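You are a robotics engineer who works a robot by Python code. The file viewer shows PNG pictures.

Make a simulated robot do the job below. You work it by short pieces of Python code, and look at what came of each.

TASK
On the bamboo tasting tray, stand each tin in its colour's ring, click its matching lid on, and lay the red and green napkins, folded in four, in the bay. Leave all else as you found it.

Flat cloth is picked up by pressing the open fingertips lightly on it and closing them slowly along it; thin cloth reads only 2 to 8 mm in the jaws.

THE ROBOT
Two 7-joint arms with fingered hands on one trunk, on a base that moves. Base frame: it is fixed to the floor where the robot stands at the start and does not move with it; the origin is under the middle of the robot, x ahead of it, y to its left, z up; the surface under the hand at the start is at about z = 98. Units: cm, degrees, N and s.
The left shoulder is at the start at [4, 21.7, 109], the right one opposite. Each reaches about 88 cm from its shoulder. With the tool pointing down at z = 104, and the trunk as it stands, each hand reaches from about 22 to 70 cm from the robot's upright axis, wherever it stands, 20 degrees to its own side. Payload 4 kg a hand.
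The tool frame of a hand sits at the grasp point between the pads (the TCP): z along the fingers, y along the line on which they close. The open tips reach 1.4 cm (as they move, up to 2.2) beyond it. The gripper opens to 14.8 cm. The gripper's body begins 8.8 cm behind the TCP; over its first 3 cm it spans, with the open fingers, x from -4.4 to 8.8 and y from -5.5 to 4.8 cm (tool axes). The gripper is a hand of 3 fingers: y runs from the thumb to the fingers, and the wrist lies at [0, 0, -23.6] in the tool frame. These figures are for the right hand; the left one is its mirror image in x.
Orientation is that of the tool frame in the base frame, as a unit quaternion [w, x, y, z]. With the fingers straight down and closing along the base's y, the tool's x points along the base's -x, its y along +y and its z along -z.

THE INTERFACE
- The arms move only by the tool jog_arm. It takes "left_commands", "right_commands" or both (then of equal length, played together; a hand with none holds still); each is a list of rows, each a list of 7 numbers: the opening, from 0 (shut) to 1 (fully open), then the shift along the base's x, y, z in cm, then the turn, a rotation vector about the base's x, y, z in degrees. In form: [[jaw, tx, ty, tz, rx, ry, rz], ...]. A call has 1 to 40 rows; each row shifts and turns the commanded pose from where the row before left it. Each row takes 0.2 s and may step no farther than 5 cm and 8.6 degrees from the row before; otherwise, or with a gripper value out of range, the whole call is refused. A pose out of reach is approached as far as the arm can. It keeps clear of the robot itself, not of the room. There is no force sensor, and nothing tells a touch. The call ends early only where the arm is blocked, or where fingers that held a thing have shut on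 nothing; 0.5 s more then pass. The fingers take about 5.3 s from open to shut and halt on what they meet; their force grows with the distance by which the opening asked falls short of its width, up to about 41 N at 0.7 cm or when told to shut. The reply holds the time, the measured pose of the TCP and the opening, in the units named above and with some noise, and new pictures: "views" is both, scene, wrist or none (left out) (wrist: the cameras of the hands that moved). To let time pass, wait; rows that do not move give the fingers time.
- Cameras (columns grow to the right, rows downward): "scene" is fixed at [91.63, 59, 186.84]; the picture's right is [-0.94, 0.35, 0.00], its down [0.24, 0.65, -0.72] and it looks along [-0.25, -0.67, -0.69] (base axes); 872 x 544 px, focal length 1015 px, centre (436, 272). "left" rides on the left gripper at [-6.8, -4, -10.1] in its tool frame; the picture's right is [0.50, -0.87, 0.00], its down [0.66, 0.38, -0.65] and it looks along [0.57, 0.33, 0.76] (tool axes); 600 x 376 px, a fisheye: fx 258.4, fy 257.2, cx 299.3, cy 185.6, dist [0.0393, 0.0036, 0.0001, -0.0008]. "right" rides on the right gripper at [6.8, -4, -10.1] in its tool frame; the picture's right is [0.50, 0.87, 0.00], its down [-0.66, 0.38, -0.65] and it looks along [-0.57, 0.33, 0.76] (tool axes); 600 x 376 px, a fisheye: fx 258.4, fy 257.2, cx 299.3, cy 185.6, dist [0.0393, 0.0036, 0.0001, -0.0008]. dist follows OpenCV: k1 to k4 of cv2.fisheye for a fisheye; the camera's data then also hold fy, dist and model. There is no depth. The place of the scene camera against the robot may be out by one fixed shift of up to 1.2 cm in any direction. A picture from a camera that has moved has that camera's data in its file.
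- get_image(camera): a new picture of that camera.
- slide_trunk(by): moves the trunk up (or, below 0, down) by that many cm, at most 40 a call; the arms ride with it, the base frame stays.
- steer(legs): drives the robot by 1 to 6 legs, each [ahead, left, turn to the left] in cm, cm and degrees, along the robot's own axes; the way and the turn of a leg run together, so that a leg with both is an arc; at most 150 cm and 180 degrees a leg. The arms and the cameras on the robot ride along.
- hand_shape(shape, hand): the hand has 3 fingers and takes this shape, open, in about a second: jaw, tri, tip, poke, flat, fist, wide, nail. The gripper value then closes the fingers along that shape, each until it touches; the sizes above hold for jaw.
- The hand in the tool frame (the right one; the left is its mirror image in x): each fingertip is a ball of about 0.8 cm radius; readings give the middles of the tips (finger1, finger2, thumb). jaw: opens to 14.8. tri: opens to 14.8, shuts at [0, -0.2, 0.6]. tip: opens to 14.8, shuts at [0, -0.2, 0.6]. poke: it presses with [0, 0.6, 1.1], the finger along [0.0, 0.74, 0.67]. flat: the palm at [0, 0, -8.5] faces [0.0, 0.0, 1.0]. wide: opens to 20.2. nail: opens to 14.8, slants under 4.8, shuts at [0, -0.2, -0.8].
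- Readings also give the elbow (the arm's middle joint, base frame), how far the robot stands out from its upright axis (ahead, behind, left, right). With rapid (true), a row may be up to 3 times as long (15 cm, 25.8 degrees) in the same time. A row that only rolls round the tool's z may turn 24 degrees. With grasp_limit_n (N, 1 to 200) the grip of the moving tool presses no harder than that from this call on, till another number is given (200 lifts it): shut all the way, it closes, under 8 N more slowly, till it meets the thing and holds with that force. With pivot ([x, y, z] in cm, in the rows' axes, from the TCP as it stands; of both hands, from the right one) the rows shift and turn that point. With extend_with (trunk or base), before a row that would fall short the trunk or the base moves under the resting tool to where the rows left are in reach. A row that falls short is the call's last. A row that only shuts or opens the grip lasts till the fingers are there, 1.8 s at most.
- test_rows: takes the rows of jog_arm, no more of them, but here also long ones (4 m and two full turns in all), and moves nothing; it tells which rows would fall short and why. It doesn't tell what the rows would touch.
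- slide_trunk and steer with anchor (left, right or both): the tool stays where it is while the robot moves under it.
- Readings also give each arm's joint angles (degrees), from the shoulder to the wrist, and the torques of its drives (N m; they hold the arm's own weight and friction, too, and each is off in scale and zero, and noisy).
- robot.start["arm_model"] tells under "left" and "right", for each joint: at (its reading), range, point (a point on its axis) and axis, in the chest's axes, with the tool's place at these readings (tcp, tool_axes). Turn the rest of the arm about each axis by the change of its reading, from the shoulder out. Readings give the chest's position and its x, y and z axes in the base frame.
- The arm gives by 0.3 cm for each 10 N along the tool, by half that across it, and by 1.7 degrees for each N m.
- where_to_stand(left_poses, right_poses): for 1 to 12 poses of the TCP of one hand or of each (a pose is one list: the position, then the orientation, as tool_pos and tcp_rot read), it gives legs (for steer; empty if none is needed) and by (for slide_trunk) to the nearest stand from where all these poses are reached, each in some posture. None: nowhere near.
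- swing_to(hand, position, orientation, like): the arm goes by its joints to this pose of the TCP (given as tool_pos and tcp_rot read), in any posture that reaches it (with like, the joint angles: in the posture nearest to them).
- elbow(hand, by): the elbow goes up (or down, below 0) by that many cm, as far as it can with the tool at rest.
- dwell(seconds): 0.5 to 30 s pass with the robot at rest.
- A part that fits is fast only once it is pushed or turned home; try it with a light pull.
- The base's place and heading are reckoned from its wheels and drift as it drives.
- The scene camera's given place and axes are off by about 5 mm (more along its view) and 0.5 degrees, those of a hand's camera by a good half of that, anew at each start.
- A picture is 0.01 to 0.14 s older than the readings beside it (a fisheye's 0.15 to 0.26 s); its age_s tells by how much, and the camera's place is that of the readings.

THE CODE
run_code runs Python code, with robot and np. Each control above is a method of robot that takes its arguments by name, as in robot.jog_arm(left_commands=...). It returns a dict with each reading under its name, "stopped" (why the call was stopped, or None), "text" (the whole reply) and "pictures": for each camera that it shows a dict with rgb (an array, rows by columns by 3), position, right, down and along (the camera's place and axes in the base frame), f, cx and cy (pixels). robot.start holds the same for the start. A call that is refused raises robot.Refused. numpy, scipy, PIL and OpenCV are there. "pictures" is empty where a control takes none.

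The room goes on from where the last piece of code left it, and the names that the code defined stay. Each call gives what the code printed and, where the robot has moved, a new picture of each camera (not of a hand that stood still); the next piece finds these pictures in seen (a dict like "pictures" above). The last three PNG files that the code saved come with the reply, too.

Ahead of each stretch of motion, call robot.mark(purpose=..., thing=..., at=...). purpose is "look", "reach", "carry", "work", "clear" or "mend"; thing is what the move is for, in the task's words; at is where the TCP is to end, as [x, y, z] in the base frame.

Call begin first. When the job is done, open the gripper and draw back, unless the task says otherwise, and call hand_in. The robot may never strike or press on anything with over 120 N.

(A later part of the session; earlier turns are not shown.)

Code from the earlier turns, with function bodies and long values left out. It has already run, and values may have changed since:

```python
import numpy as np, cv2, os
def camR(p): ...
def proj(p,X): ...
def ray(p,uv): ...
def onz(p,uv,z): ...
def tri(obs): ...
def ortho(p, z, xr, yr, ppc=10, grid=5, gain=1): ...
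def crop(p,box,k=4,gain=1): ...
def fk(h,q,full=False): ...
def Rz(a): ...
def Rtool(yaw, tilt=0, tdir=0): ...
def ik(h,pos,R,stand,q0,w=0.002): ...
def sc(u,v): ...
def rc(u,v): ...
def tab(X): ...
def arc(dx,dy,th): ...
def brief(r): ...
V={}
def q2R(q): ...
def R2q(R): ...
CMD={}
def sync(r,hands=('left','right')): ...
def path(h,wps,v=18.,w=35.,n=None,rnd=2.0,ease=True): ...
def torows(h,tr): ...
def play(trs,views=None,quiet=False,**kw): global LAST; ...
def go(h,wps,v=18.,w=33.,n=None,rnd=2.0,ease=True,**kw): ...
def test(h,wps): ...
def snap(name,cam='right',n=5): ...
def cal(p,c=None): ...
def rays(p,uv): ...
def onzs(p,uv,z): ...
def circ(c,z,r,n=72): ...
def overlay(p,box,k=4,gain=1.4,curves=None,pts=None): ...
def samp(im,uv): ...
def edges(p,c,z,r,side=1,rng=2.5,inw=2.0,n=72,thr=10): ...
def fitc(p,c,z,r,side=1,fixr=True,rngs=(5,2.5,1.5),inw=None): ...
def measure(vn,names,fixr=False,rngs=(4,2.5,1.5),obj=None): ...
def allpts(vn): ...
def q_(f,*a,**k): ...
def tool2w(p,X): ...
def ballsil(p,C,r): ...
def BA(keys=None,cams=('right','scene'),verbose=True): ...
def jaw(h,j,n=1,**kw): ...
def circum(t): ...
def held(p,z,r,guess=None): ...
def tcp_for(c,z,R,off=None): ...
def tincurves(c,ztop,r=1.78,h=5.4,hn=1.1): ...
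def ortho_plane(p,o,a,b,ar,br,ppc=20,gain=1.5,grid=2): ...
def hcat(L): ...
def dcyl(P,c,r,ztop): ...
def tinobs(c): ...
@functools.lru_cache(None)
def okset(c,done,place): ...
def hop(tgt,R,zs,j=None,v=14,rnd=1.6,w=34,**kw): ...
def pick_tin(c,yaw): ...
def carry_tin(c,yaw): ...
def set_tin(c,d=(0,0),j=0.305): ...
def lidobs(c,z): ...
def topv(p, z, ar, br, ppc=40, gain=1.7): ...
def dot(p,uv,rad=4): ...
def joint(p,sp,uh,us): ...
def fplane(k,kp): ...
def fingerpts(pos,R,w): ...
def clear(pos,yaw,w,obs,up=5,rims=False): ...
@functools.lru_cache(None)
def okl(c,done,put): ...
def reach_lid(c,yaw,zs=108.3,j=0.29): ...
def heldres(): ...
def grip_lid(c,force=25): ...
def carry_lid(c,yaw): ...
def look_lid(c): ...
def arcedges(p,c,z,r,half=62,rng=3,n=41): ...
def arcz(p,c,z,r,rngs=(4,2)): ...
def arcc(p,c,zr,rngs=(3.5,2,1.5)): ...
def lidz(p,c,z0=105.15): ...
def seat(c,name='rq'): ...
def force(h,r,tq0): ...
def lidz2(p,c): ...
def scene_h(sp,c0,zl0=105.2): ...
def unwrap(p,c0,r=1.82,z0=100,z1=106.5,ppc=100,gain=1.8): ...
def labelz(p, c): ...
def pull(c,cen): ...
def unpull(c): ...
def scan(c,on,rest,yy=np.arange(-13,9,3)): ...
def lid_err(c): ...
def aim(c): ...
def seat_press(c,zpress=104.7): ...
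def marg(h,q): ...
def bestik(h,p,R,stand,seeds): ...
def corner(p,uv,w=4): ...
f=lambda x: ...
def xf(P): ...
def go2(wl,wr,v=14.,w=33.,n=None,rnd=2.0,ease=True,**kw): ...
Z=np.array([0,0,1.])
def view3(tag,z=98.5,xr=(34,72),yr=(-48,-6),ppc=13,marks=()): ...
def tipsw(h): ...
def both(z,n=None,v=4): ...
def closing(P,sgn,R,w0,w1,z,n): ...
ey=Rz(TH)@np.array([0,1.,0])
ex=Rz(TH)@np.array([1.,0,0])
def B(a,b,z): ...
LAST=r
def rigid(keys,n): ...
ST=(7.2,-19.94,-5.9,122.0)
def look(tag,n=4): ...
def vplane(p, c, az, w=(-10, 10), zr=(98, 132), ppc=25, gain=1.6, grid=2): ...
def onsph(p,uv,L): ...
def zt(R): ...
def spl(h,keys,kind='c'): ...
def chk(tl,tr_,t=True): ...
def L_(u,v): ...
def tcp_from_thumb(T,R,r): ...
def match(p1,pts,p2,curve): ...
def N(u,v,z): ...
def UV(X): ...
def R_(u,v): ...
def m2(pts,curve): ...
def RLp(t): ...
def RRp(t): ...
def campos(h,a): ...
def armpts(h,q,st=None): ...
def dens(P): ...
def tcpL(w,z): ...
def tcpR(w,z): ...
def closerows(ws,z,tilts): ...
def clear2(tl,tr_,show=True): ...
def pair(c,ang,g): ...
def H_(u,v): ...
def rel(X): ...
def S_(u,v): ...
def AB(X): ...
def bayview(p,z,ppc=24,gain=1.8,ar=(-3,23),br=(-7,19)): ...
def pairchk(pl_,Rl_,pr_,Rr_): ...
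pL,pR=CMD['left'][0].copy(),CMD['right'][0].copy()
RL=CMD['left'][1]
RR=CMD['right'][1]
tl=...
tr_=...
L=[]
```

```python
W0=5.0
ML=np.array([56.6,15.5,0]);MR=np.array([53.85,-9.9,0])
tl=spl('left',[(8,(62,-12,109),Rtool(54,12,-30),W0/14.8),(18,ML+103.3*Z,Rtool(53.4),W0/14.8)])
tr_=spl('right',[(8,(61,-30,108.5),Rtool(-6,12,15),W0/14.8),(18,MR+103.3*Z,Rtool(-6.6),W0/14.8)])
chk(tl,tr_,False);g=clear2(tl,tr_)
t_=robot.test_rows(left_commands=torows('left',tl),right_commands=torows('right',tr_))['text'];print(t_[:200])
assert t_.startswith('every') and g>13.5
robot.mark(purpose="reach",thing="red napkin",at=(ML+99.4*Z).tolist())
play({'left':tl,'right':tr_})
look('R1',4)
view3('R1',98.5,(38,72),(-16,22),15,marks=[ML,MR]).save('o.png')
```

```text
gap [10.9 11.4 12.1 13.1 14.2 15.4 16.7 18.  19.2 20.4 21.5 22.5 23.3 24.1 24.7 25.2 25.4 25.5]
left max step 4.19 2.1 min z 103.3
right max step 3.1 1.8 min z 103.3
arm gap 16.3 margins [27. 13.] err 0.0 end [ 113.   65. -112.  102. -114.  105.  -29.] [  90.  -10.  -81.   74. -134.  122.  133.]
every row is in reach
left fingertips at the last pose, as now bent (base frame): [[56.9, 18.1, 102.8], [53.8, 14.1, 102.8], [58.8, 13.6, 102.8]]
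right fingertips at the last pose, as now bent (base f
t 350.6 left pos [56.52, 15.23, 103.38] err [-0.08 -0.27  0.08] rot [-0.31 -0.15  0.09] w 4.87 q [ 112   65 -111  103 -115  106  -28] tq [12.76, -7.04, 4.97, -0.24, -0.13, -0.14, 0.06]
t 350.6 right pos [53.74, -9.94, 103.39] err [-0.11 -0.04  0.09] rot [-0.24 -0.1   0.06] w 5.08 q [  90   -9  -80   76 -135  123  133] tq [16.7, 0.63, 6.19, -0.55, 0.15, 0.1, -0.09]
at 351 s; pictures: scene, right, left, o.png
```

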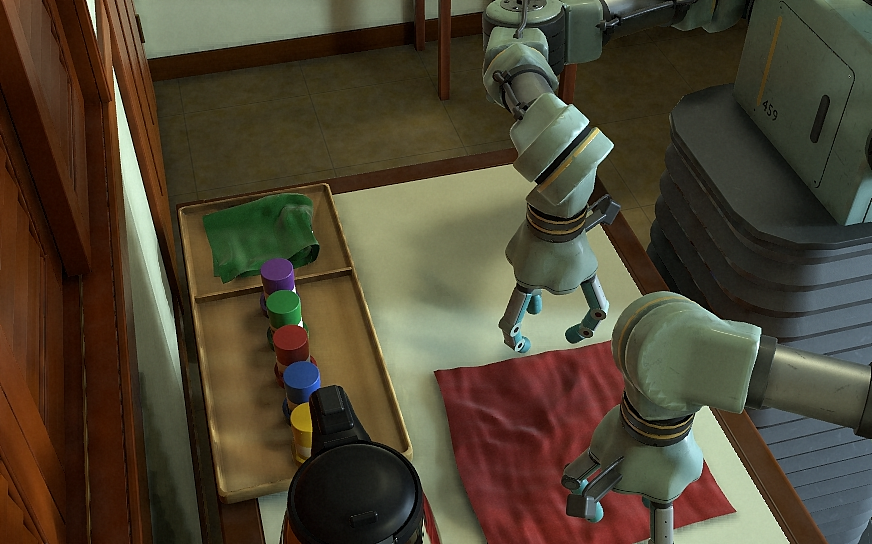

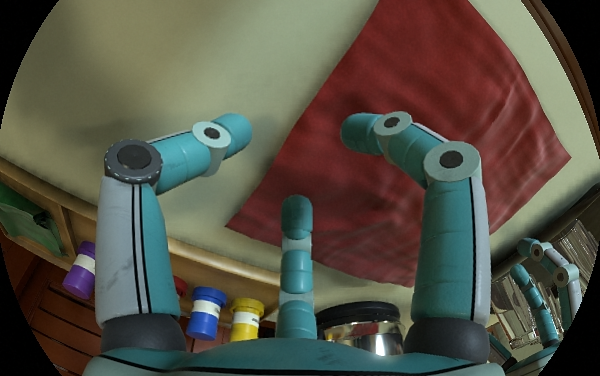

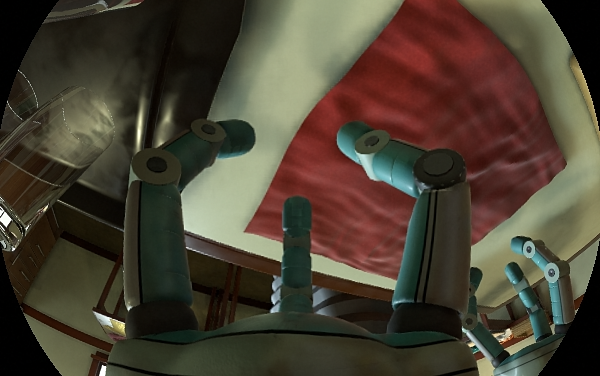

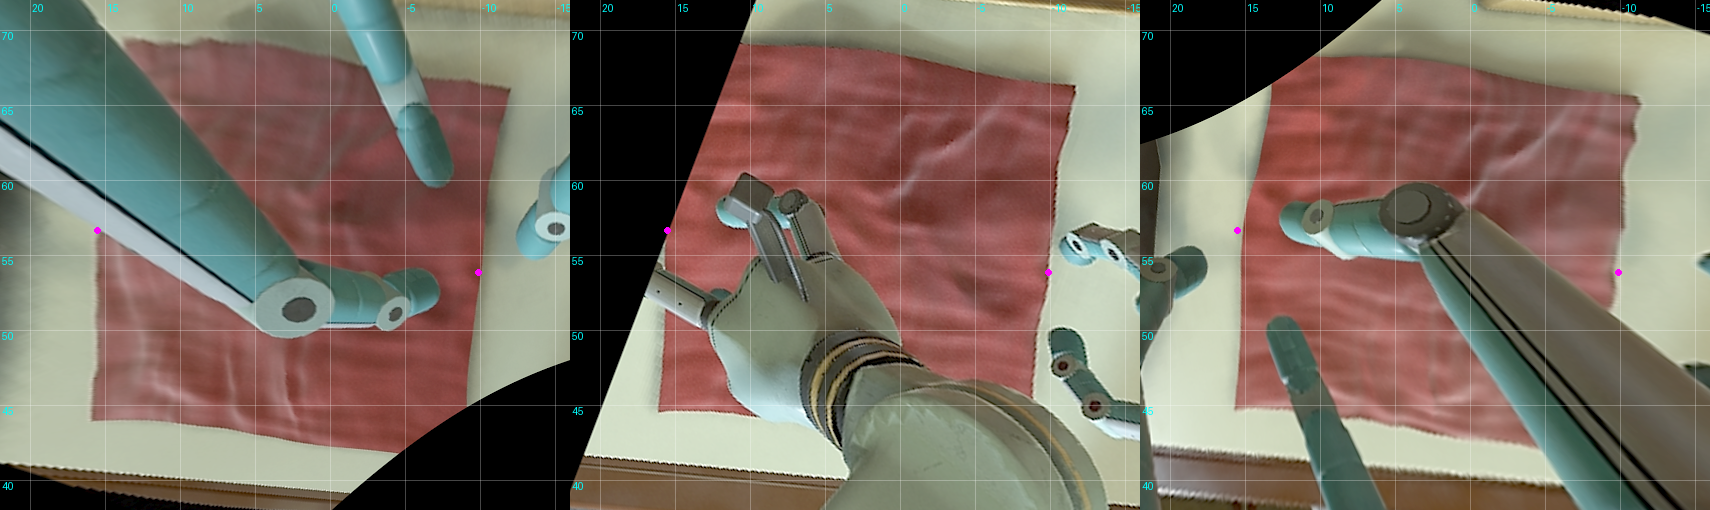

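```python
ML=np.array([56.7,15.2,0]);MR=np.array([53.85,-9.95,0]);dv=(MR-ML)/np.linalg.norm(MR-ML);AZ=np.degrees(np.arctan2(dv[1],dv[0]));print(AZ)
PL=ML+2.2*dv+np.array([0.07,0.25,0]);PR=MR-2.2*dv+np.array([0.1,0.05,0])
tq0={h:np.array(LAST[h+'_joint torques']) for h in ('left','right')}
tl=spl('left',[(5,tcpL(W0,100.0),RLp(0),W0/14.8),(8,tcpL(W0,99.2),RLp(0),W0/14.8)],'p')
tr_=spl('right',[(5,tcpR(W0,100.0),RRp(0),W0/14.8),(8,tcpR(W0,99.2),RRp(0),W0/14.8)],'p')
play({'left':tl,'right':tr_})
F={h:force(h,LAST,tq0[h])[0] for h in ('left','right')}
for h in ('left','right'): print(h,F[h],tipsw(h).round(2))
assert all(2<f<9 for f in F.values())
ws=list(np.linspace(W0,1.2,11)[1:])+[1.2,1.2,1.2]; js=list(np.linspace(W0,0.8,11)[1:])+[0.4,0,0]
robot.mark(purpose="work",thing="red napkin",at=tcpL(1.2,99.2).tolist())
play({'left':[(tcpL(w,99.2),RLp(0),j/14.8) for w,j in zip(ws,js)],'right':[(tcpR(w,99.2),RRp(0),j/14.8) for w,j in zip(ws,js)]})
look('R2',3)
hcat([crop(V['lR2'],(150,40,450,280),3,2.0),crop(V['rR2'],(150,40,450,280),3,2.0)]).save('o.png')
```

```text
-96.46518234063977
t 352.4 left pos [56.62, 14.64, 99.54] err [-0.09 -0.26  0.34] rot [-0.31 -0.15 -0.05] w 4.87 q [ 107   65 -110  104 -115  100  -24] tq [12.17, -4.24, 4.44, -0.41, -0.21, -0.24, 0.02]
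t 352.4 right pos [53.88, -9.35, 99.52] err [-0.13  0.    0.32] rot [-0.24 -0.1  -0.07] w 5.11 q [  86  -10  -82   75 -137  120  134] tq [15.09, 0.58, 5.26, -0.29, 0.06, 0.09, -0.09]
left 2.015887734987587 [[57.1  17.93 98.86]
 [53.73 13.32 98.91]
 [59.23 12.72 98.98]]
right 3.634749766280193 [[ 51.25  -7.42  98.88]
 [ 56.96  -8.13  98.85]
 [ 53.48 -12.64  98.85]]
t 360.1 left pos [56.56, 13.75, 99.65] err [-0.04 -0.21  0.45] rot [-0.2  -0.36 -0.05] w 0.0 q [ 106   64 -110  105 -115  100  -22] tq [10.84, -4.44, 3.65, 0.14, 0.06, -0.05, 0.02]
t 360.1 right pos [54.02, -8.67, 99.3] err [-0.1  -0.26  0.1 ] rot [-0.24 -0.1  -0.07] w 1.44 q [  86  -11  -82   73 -137  119  134] tq [15.68, 0.36, 5.27, 0.17, 0.13, 0.13, -0.1]
at 360 s; pictures: scene, right, left, o.png
```

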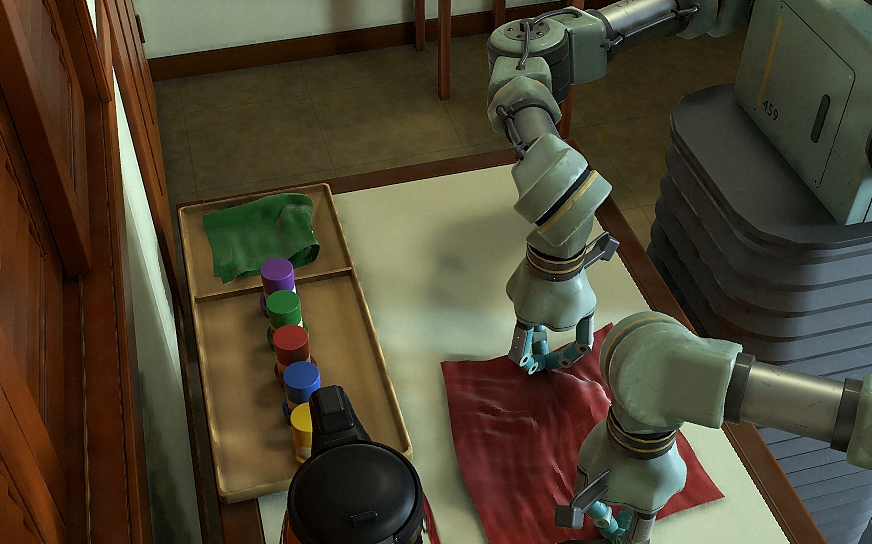

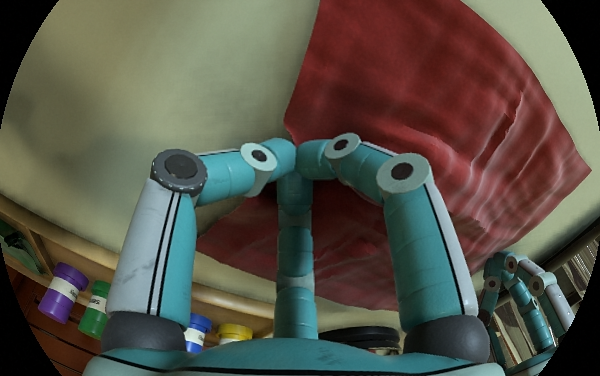

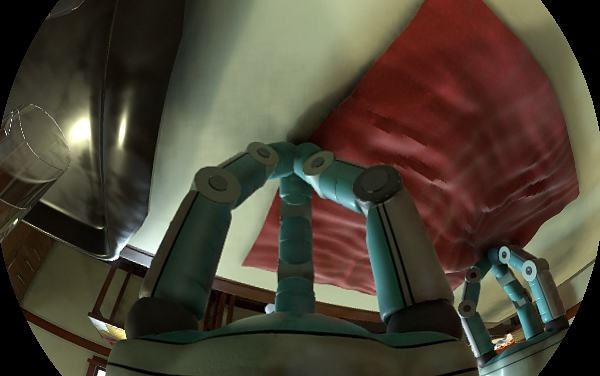

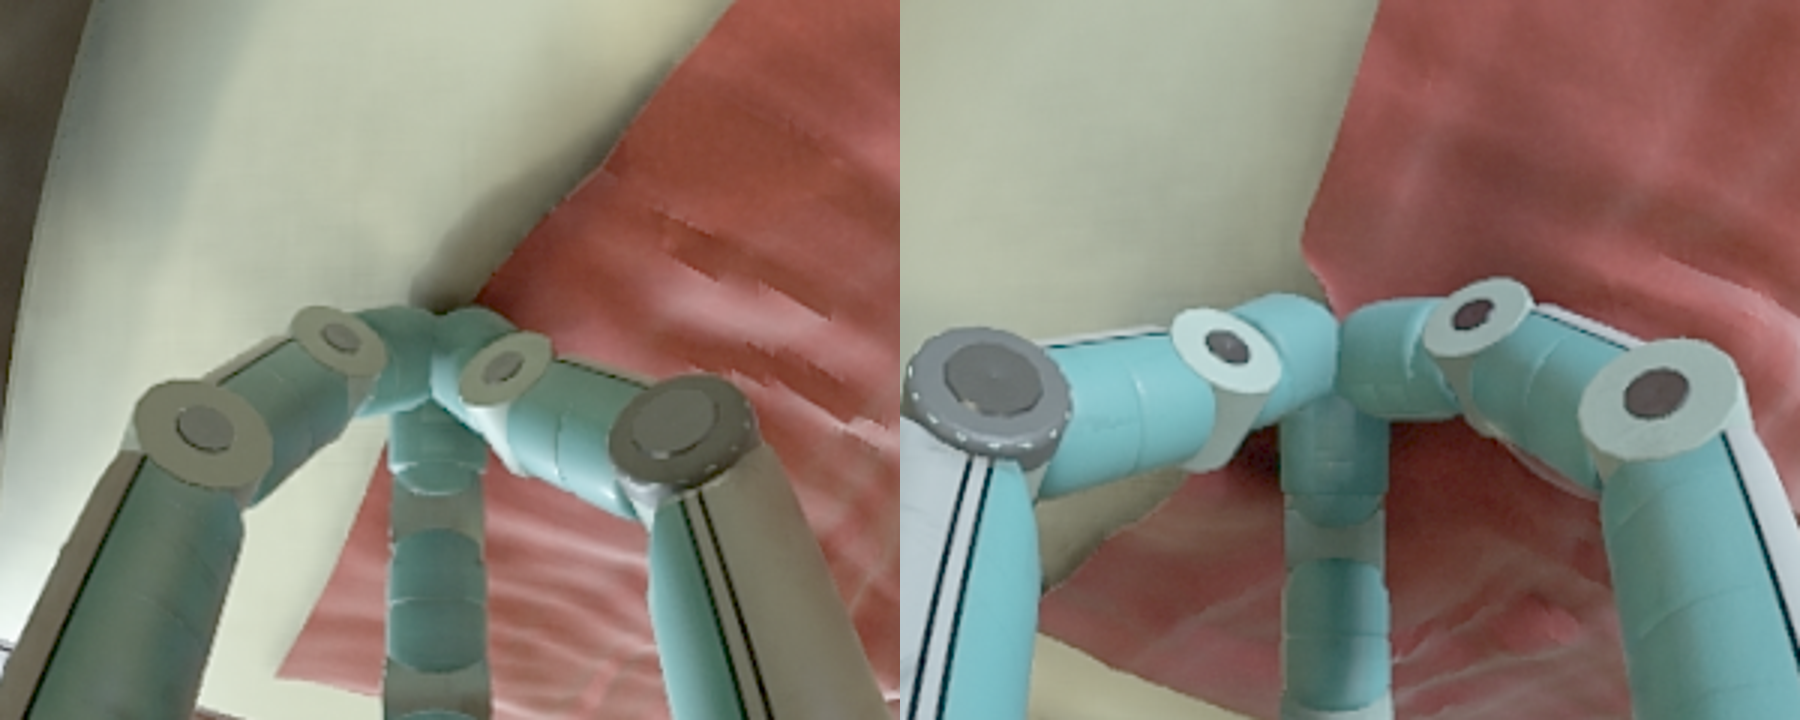

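```python
view3('R2',98.5,(38,72),(-16,22),15,marks=[np.array(LAST['left_tool_pos']),np.array(LAST['right_tool_pos'])]).save('o.png')
```

```text
at 360 s; pictures: o.png
```

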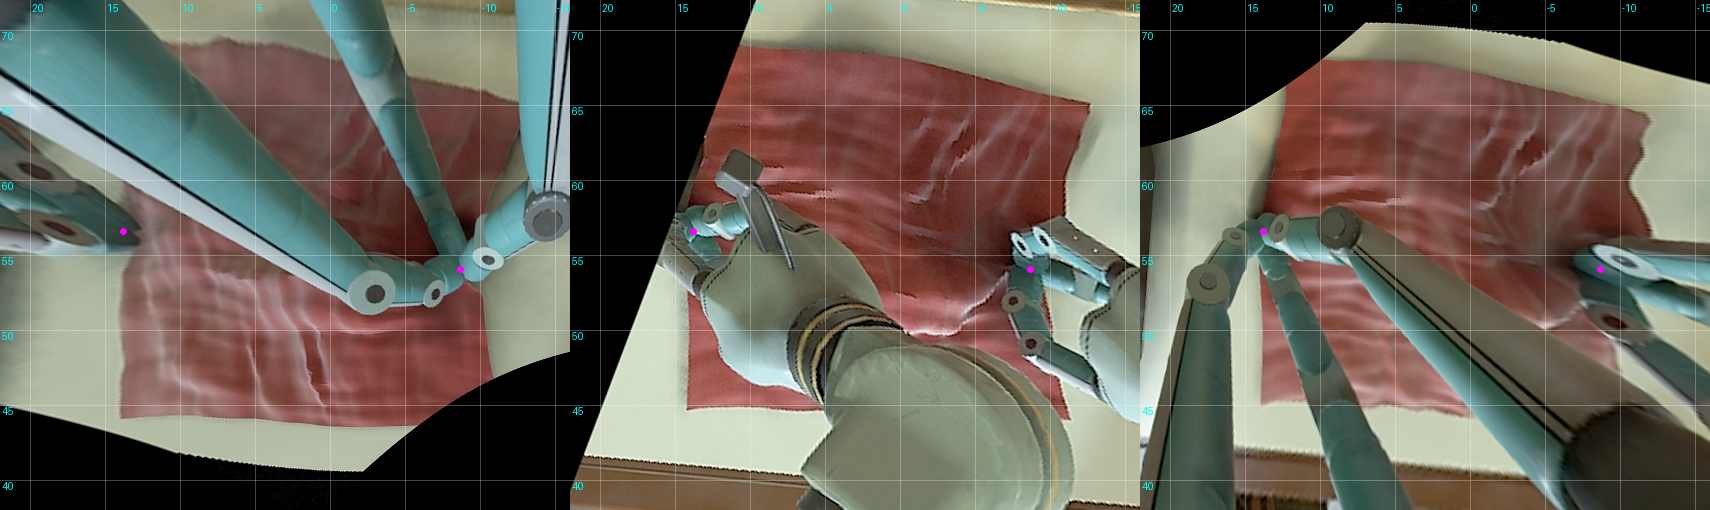

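```python
ML=np.array([56.8,13.3,0]);PL=ML+2.6*dv+np.array([0.07,0.25,0]);W0=5.6
pL=CMD['left'][0].copy()
tl=spl('left',[(3,pL+1.6*Z,RLp(0),0.3/14.8),(13,tcpL(W0,100.8),RLp(-1.2),W0/14.8),(17,tcpL(W0,99.1),RLp(-1.2),W0/14.8)],'p')
robot.mark(purpose="mend",thing="red napkin",at=tcpL(W0,99.1).tolist())
play({'left':tl})
print(force('left',LAST,tq0['left'])[0],tipsw('left').round(2))
look('R3',3)
hcat([crop(V['lR3'],(150,40,450,280),3,2.0),ortho(cal(V['lR3']),98.5,(44,70),(2,22),27,gain=1.8)]).save('o.png')
```

```text
t 364.4 left pos [56.67, 12.49, 99.52] err [-0.11 -0.27  0.42] rot [-0.12  0.04 -0.15] w 5.6 q [ 106   62 -109  106 -116  101  -20] tq [10.9, -2.97, 3.74, 0.27, -0.2, -0.16, 0.03]
4.9782467637142584 [[57.11 16.   99.03]
 [53.4  11.19 98.9 ]
 [59.53 10.23 98.86]]
at 364 s; pictures: scene, left, o.png
```

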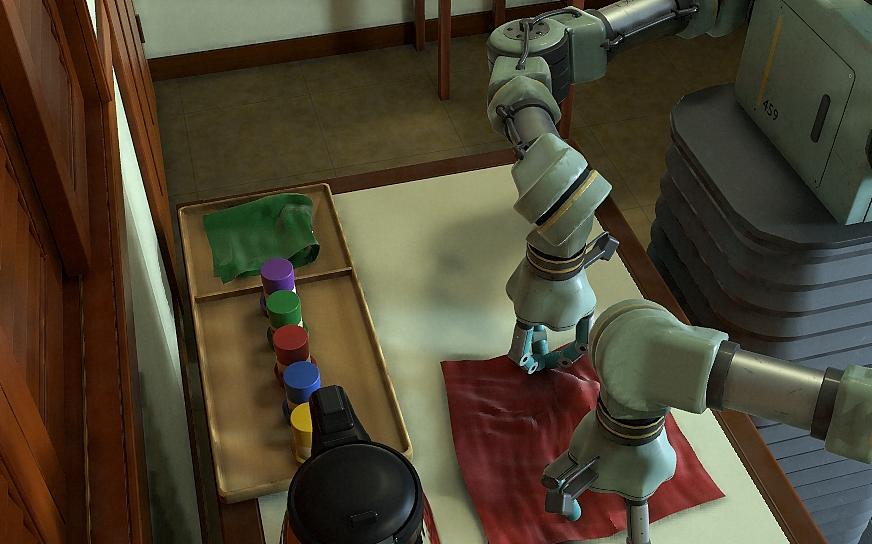

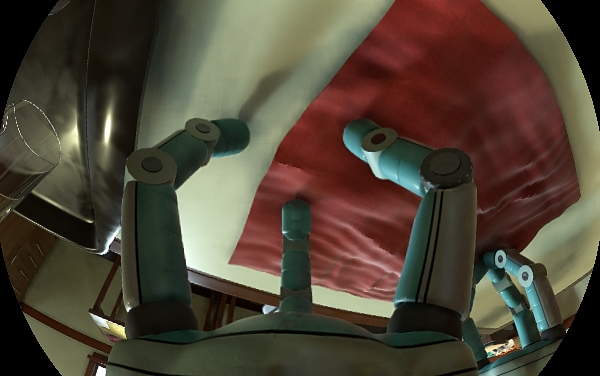

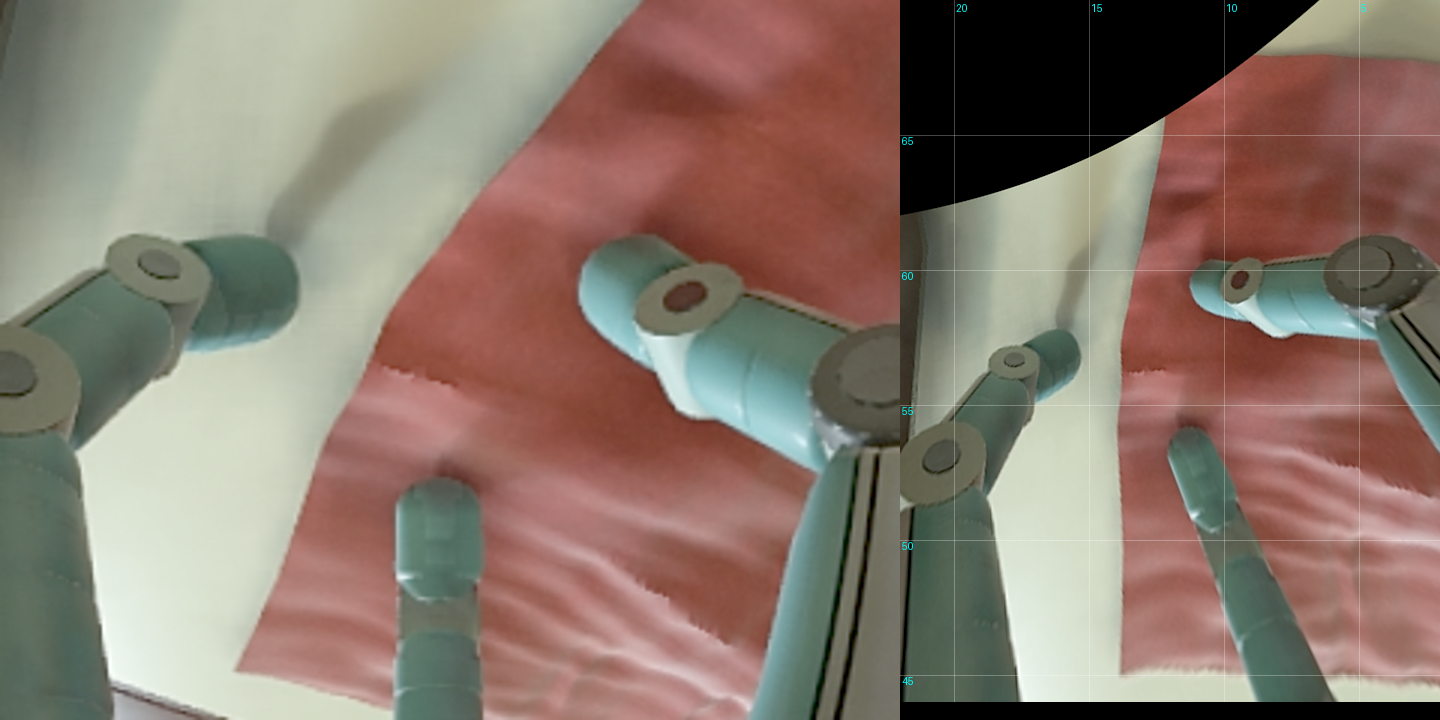

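```python
p0=CMD['left'][0].copy();js=list(np.linspace(W0,0.8,13)[1:])+[0.4,0,0]
play({'left':[(p0+0.6*dv*min(1,(i+1)/11),RLp(-1.2*max(0,1-i/11)),j/14.8) for i,j in enumerate(js)]})
print(LAST['left_width'],LAST['right_width'],tipsw('left').round(2))
look('R4',2)
crop(V['lR4'],(150,40,450,280),3,2.0).save('o.png')
```

```text
t 369.2 left pos [56.62, 11.96, 99.6] err [-0.09 -0.2   0.5 ] rot [ 0.05 -0.1  -0.15] w 0.0 q [ 105   62 -109  106 -116  100  -19] tq [10.67, -4.3, 2.85, -0.1, 0.02, 0.07, -0.02]
0.0 1.44 [[56.92 12.61 98.94]
 [56.11 11.64 98.94]
 [57.4  11.42 98.88]]
at 369 s; pictures: scene, left, o.png
```

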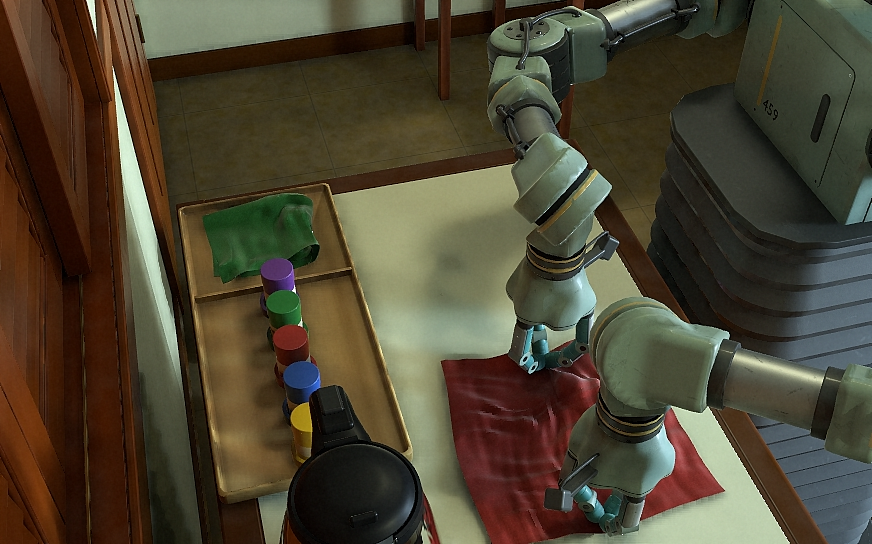

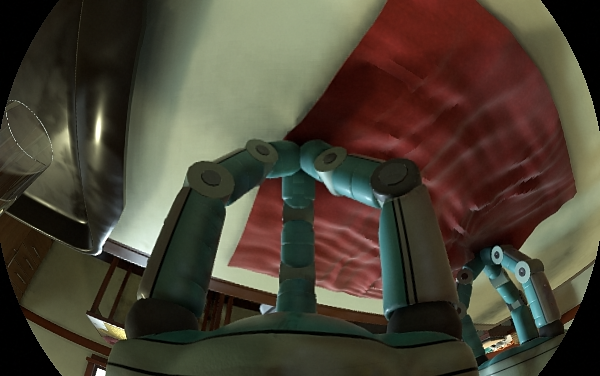

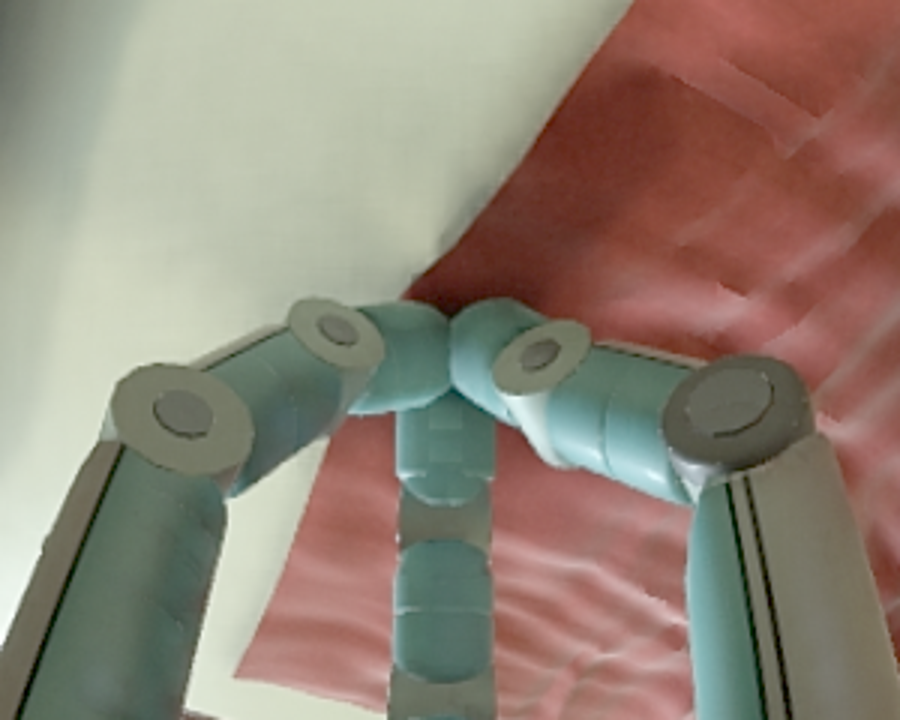

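```python
hcat([ortho(cal(V[k]),98.3,(42,70),(2,20),28,gain=2.0) for k in ('lR1','lR3','lR4')]).save('o.png')
hcat([ortho(cal(V[k]),98.3,(38,70),(-16,4),24,gain=2.0) for k in ('rR1','rR4','sR4')]).save('o2.png')
```

```text
at 369 s; pictures: o.png, o2.png
```

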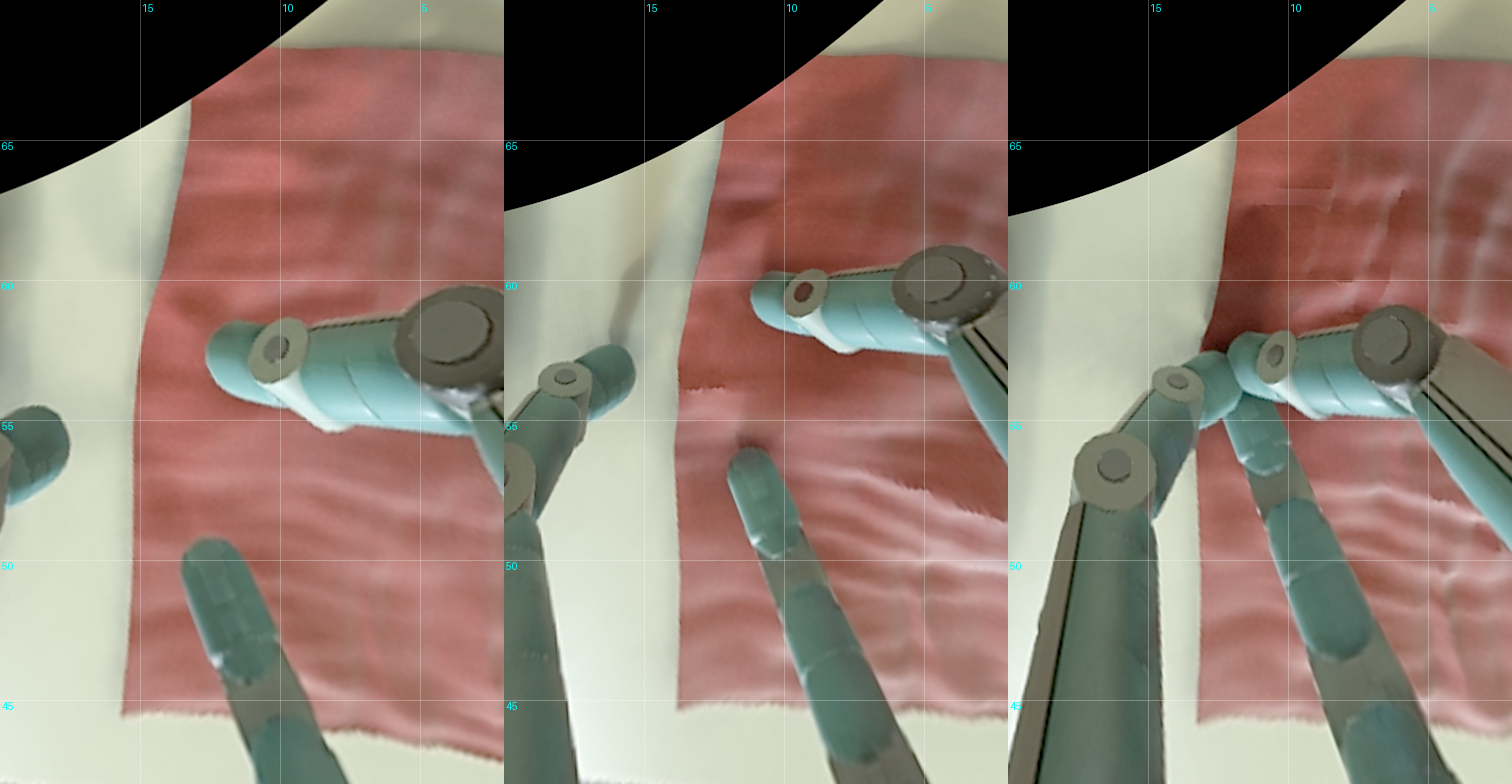

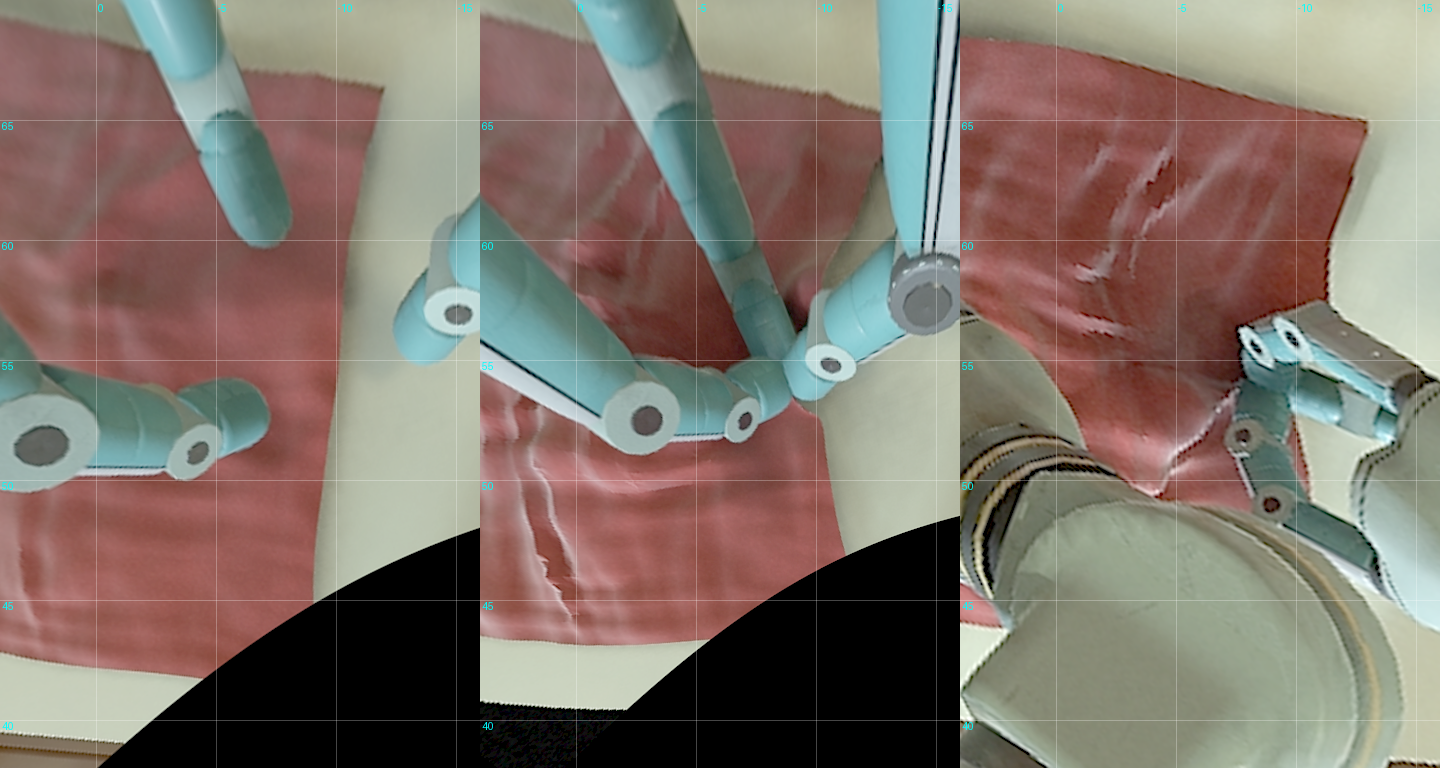

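```python
pL=CMD['left'][0].copy();pR=CMD['right'][0].copy()
tl=spl('left',[(4,pL+3*Z+[0,0.5,0],RLp(0),1.0/14.8),(18,(55.9,5.5,104.5),RLp(0),5.6/14.8)],'p')
tr_=spl('right',[(3,pR+0.5*Z,RRp(0),0),(11,(53.7,-10.5,108.5),RRp(3),0),(18,(53.4,-13.5,113),RRp(6),0)],'p')
chk(tl,tr_,False);g=clear2(tl,tr_);assert g>14
robot.mark(purpose="mend",thing="red napkin",at=[53.4,-13.5,113])
play({'left':tl,'right':tr_})
look('R5',3)
crop(V['sR5'],(400,200,760,544),3,1.8).save('s.png')
crop(V['lR5'],(100,0,600,330),3,1.8).save('l.png')
```

```text
gap [20.8 21.  21.2 21.4 21.4 21.3 21.1 20.9 20.7 20.5 20.3 20.1 20.1 20.2 20.4 20.7 20.9 20.9]
left max step 1.03 0.0 min z 99.51
right max step 1.44 0.6 min z 99.27
arm gap 20.4 margins [36. 11.] err 0.0 end [ 109.   55. -106.  108. -113.  105.  -12.] [  97.   -2.  -73.   81. -129.  127.  131.]
t 373.2 left pos [55.74, 5.41, 104.61] err [-0.16 -0.09  0.11] rot [ 0.    0.   -0.15] w 5.46 q [ 109   55 -104  110 -113  106  -12] tq [15.13, -4.56, 5.09, -1.1, -0.1, -0.02, 0.05]
t 373.2 right pos [53.35, -13.79, 113.05] err [-0.05 -0.29  0.05] rot [-0.47  0.37 -0.06] w 1.44 q [  98   -1  -74   82 -128  127  132] tq [17.33, 1.81, 5.99, -1.2, 0.24, 0.12, -0.14]
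at 374 s; pictures: scene, right, left, s.png, l.png
```

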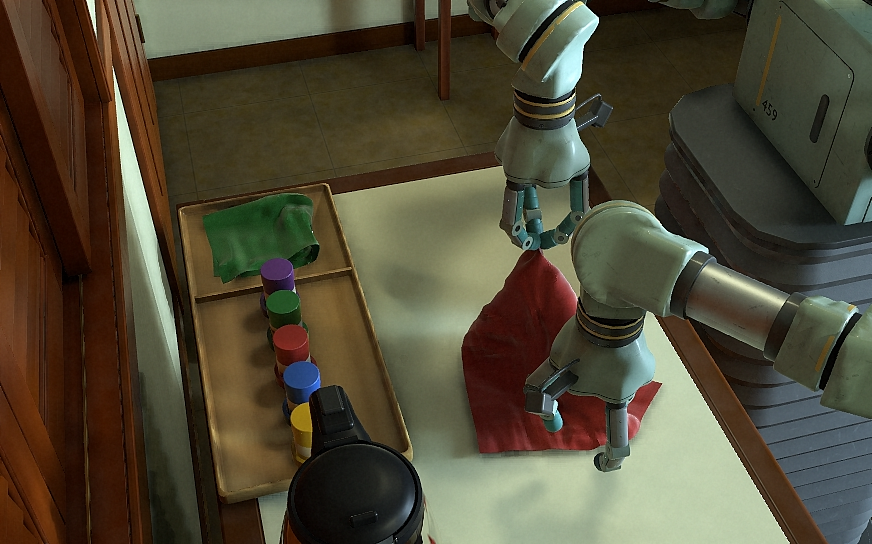

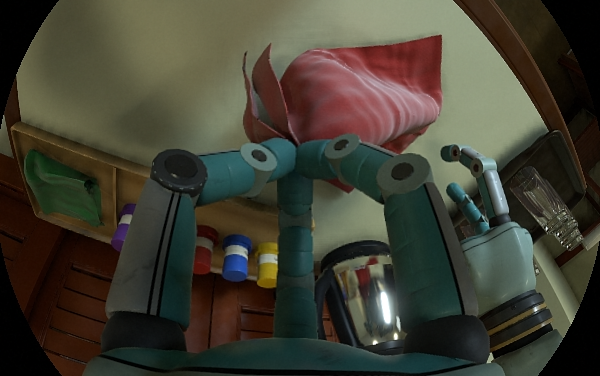

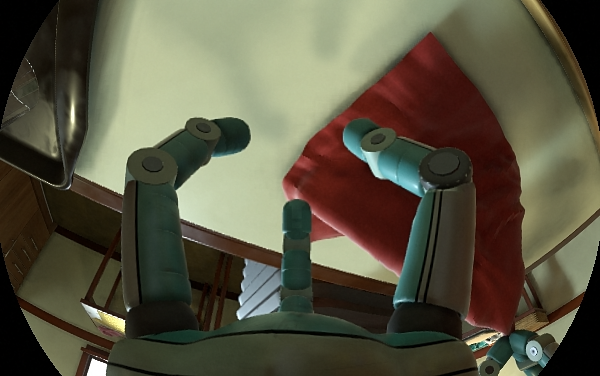

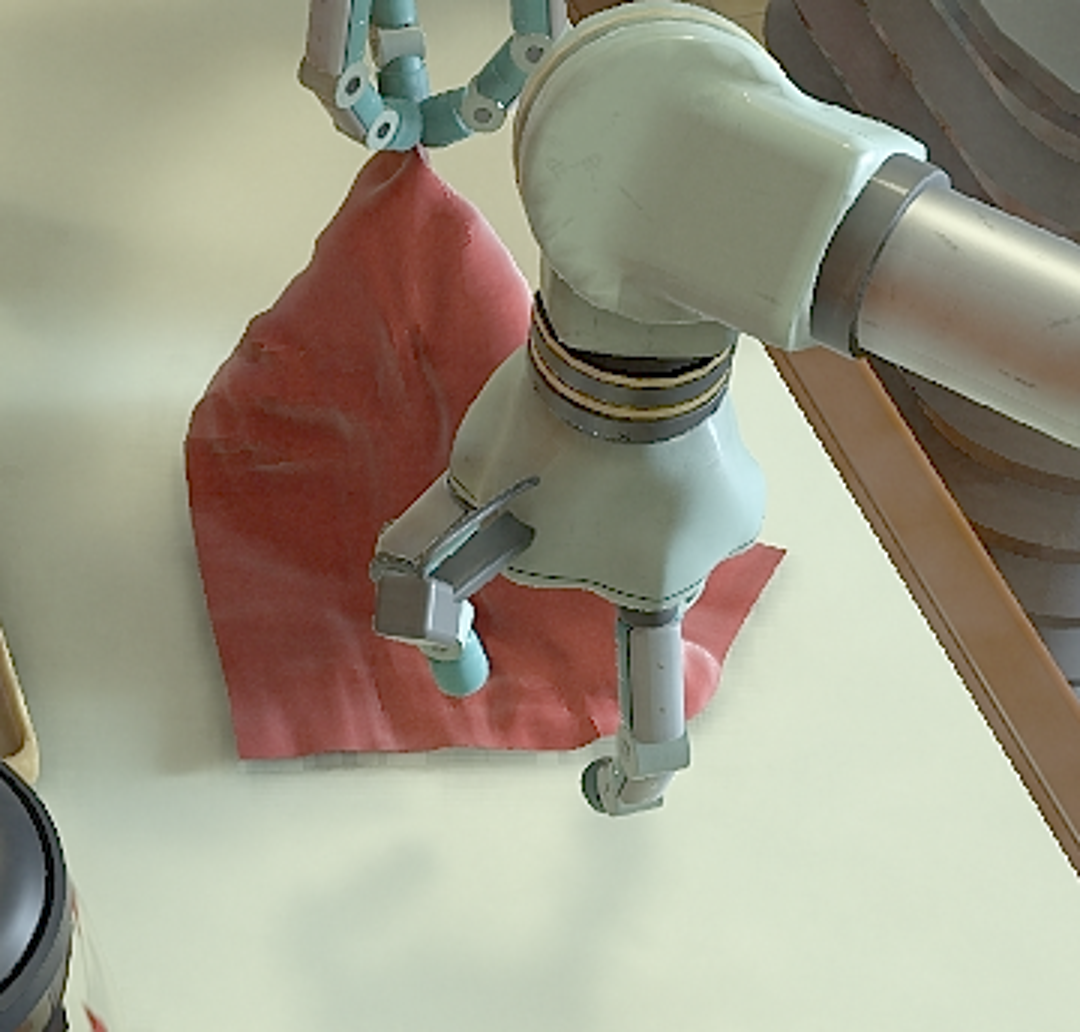

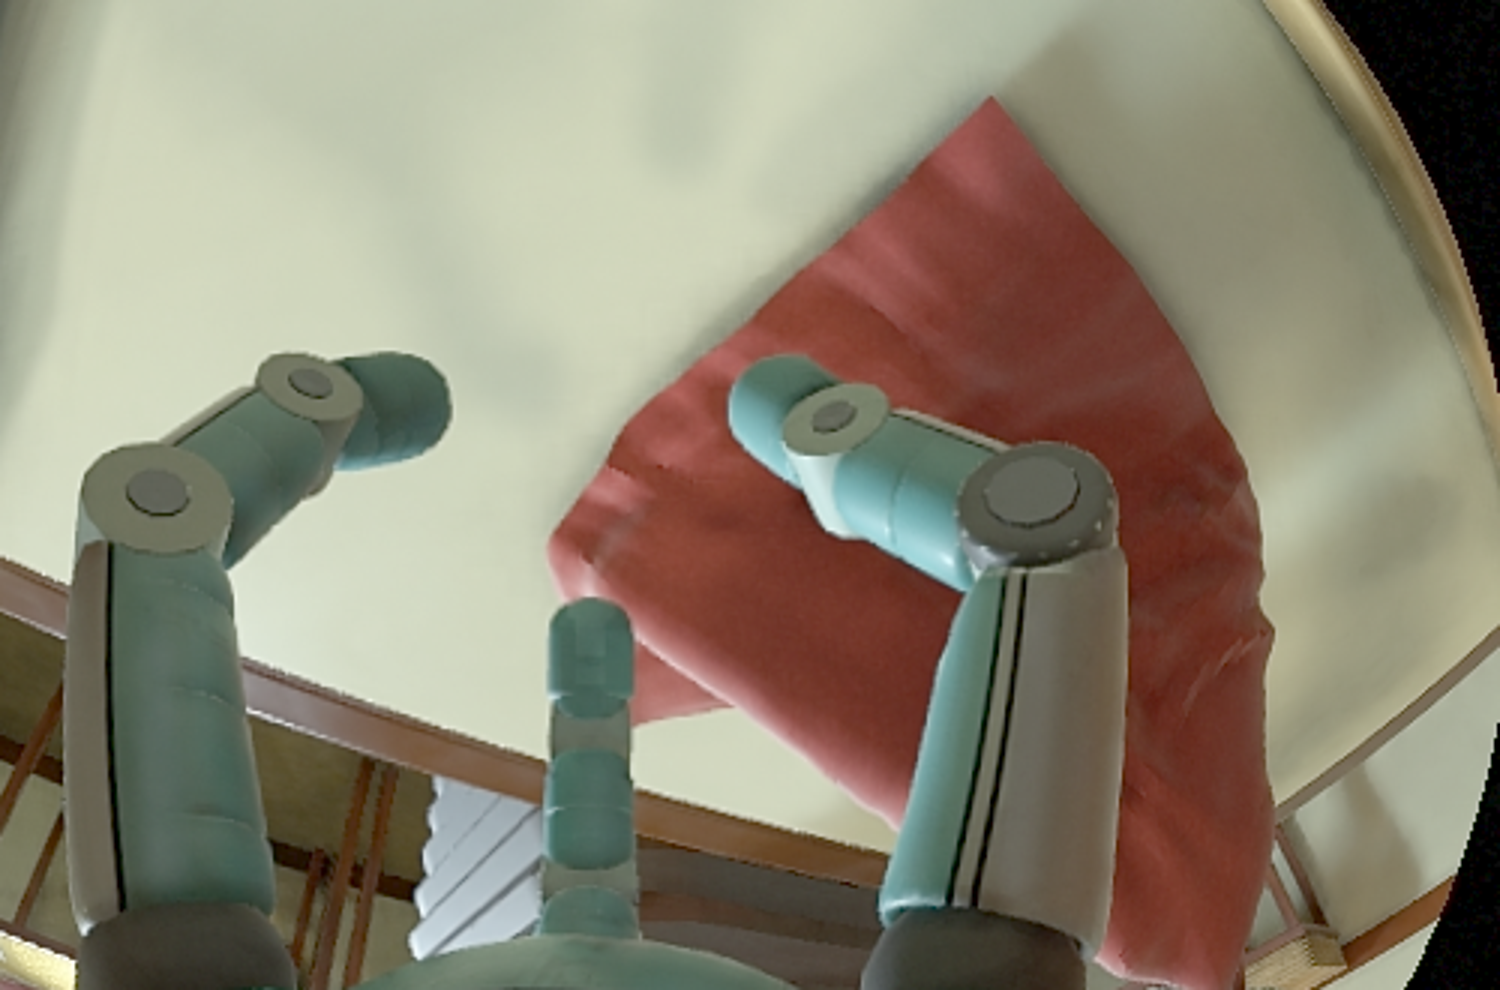

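```python
pr,ps,pl=cal(V['rR5']),cal(V['sR5']),cal(V['lR5'])
def S_(u,v): return np.array([400+u/3-0.5,200+v/3-0.5])
def H_(u,v): return np.array([100+u/3-0.5,v/3-0.5])
FLc=tri([(pl,H_(992,95)),(ps,S_(238,758))]);NLc=tri([(pr,np.array([442,35.])),(ps,S_(787,549))]);print(FLc,NLc)
hem=match(pl,[H_(*a) for a in [(900,183),(800,268),(740,328),(680,377),(622,425),(607,465),(548,538)]],ps,[S_(*a) for a in [(238,758),(300,757),(345,751),(450,748),(560,750),(615,735),(690,715),(720,690)]])
print('right cam tip of ridge',[onz(pr,np.array([441,112.]),z).round(1) for z in (98.3,99,100,101)])
view3('R5',98.5,(40,70),(-12,12),21).save('o.png')
crop(V['rR5'],(300,20,480,200),6,1.8).save('r.png')
```

```text
(array([65.36, -0.32, 97.13]), [np.float64(0.12100529562011228), np.float64(0.1210052956201058)]) (array([42.81, -1.21, 98.25]), [np.float64(0.15603839436819694), np.float64(0.1560383943681946)])
[62.4  0.9 97.7] 0.0
[59.6  2.1 98.1] 0.02
[57.5  2.4 97.5] 0.04
[55.6  3.  97.3] 0.03
[54.3  4.1 98.4] 0.01
[52.7  3.8 97.8] 0.02
[50.5  4.5 98.8] 0.01
right cam tip of ridge [array([49.9,  4.9, 98.3]), array([49.8,  4.2, 99. ]), array([ 49.7,   3.3, 100. ]), array([ 49.5,   2.4, 101. ])]
at 374 s; pictures: o.png, r.png
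```

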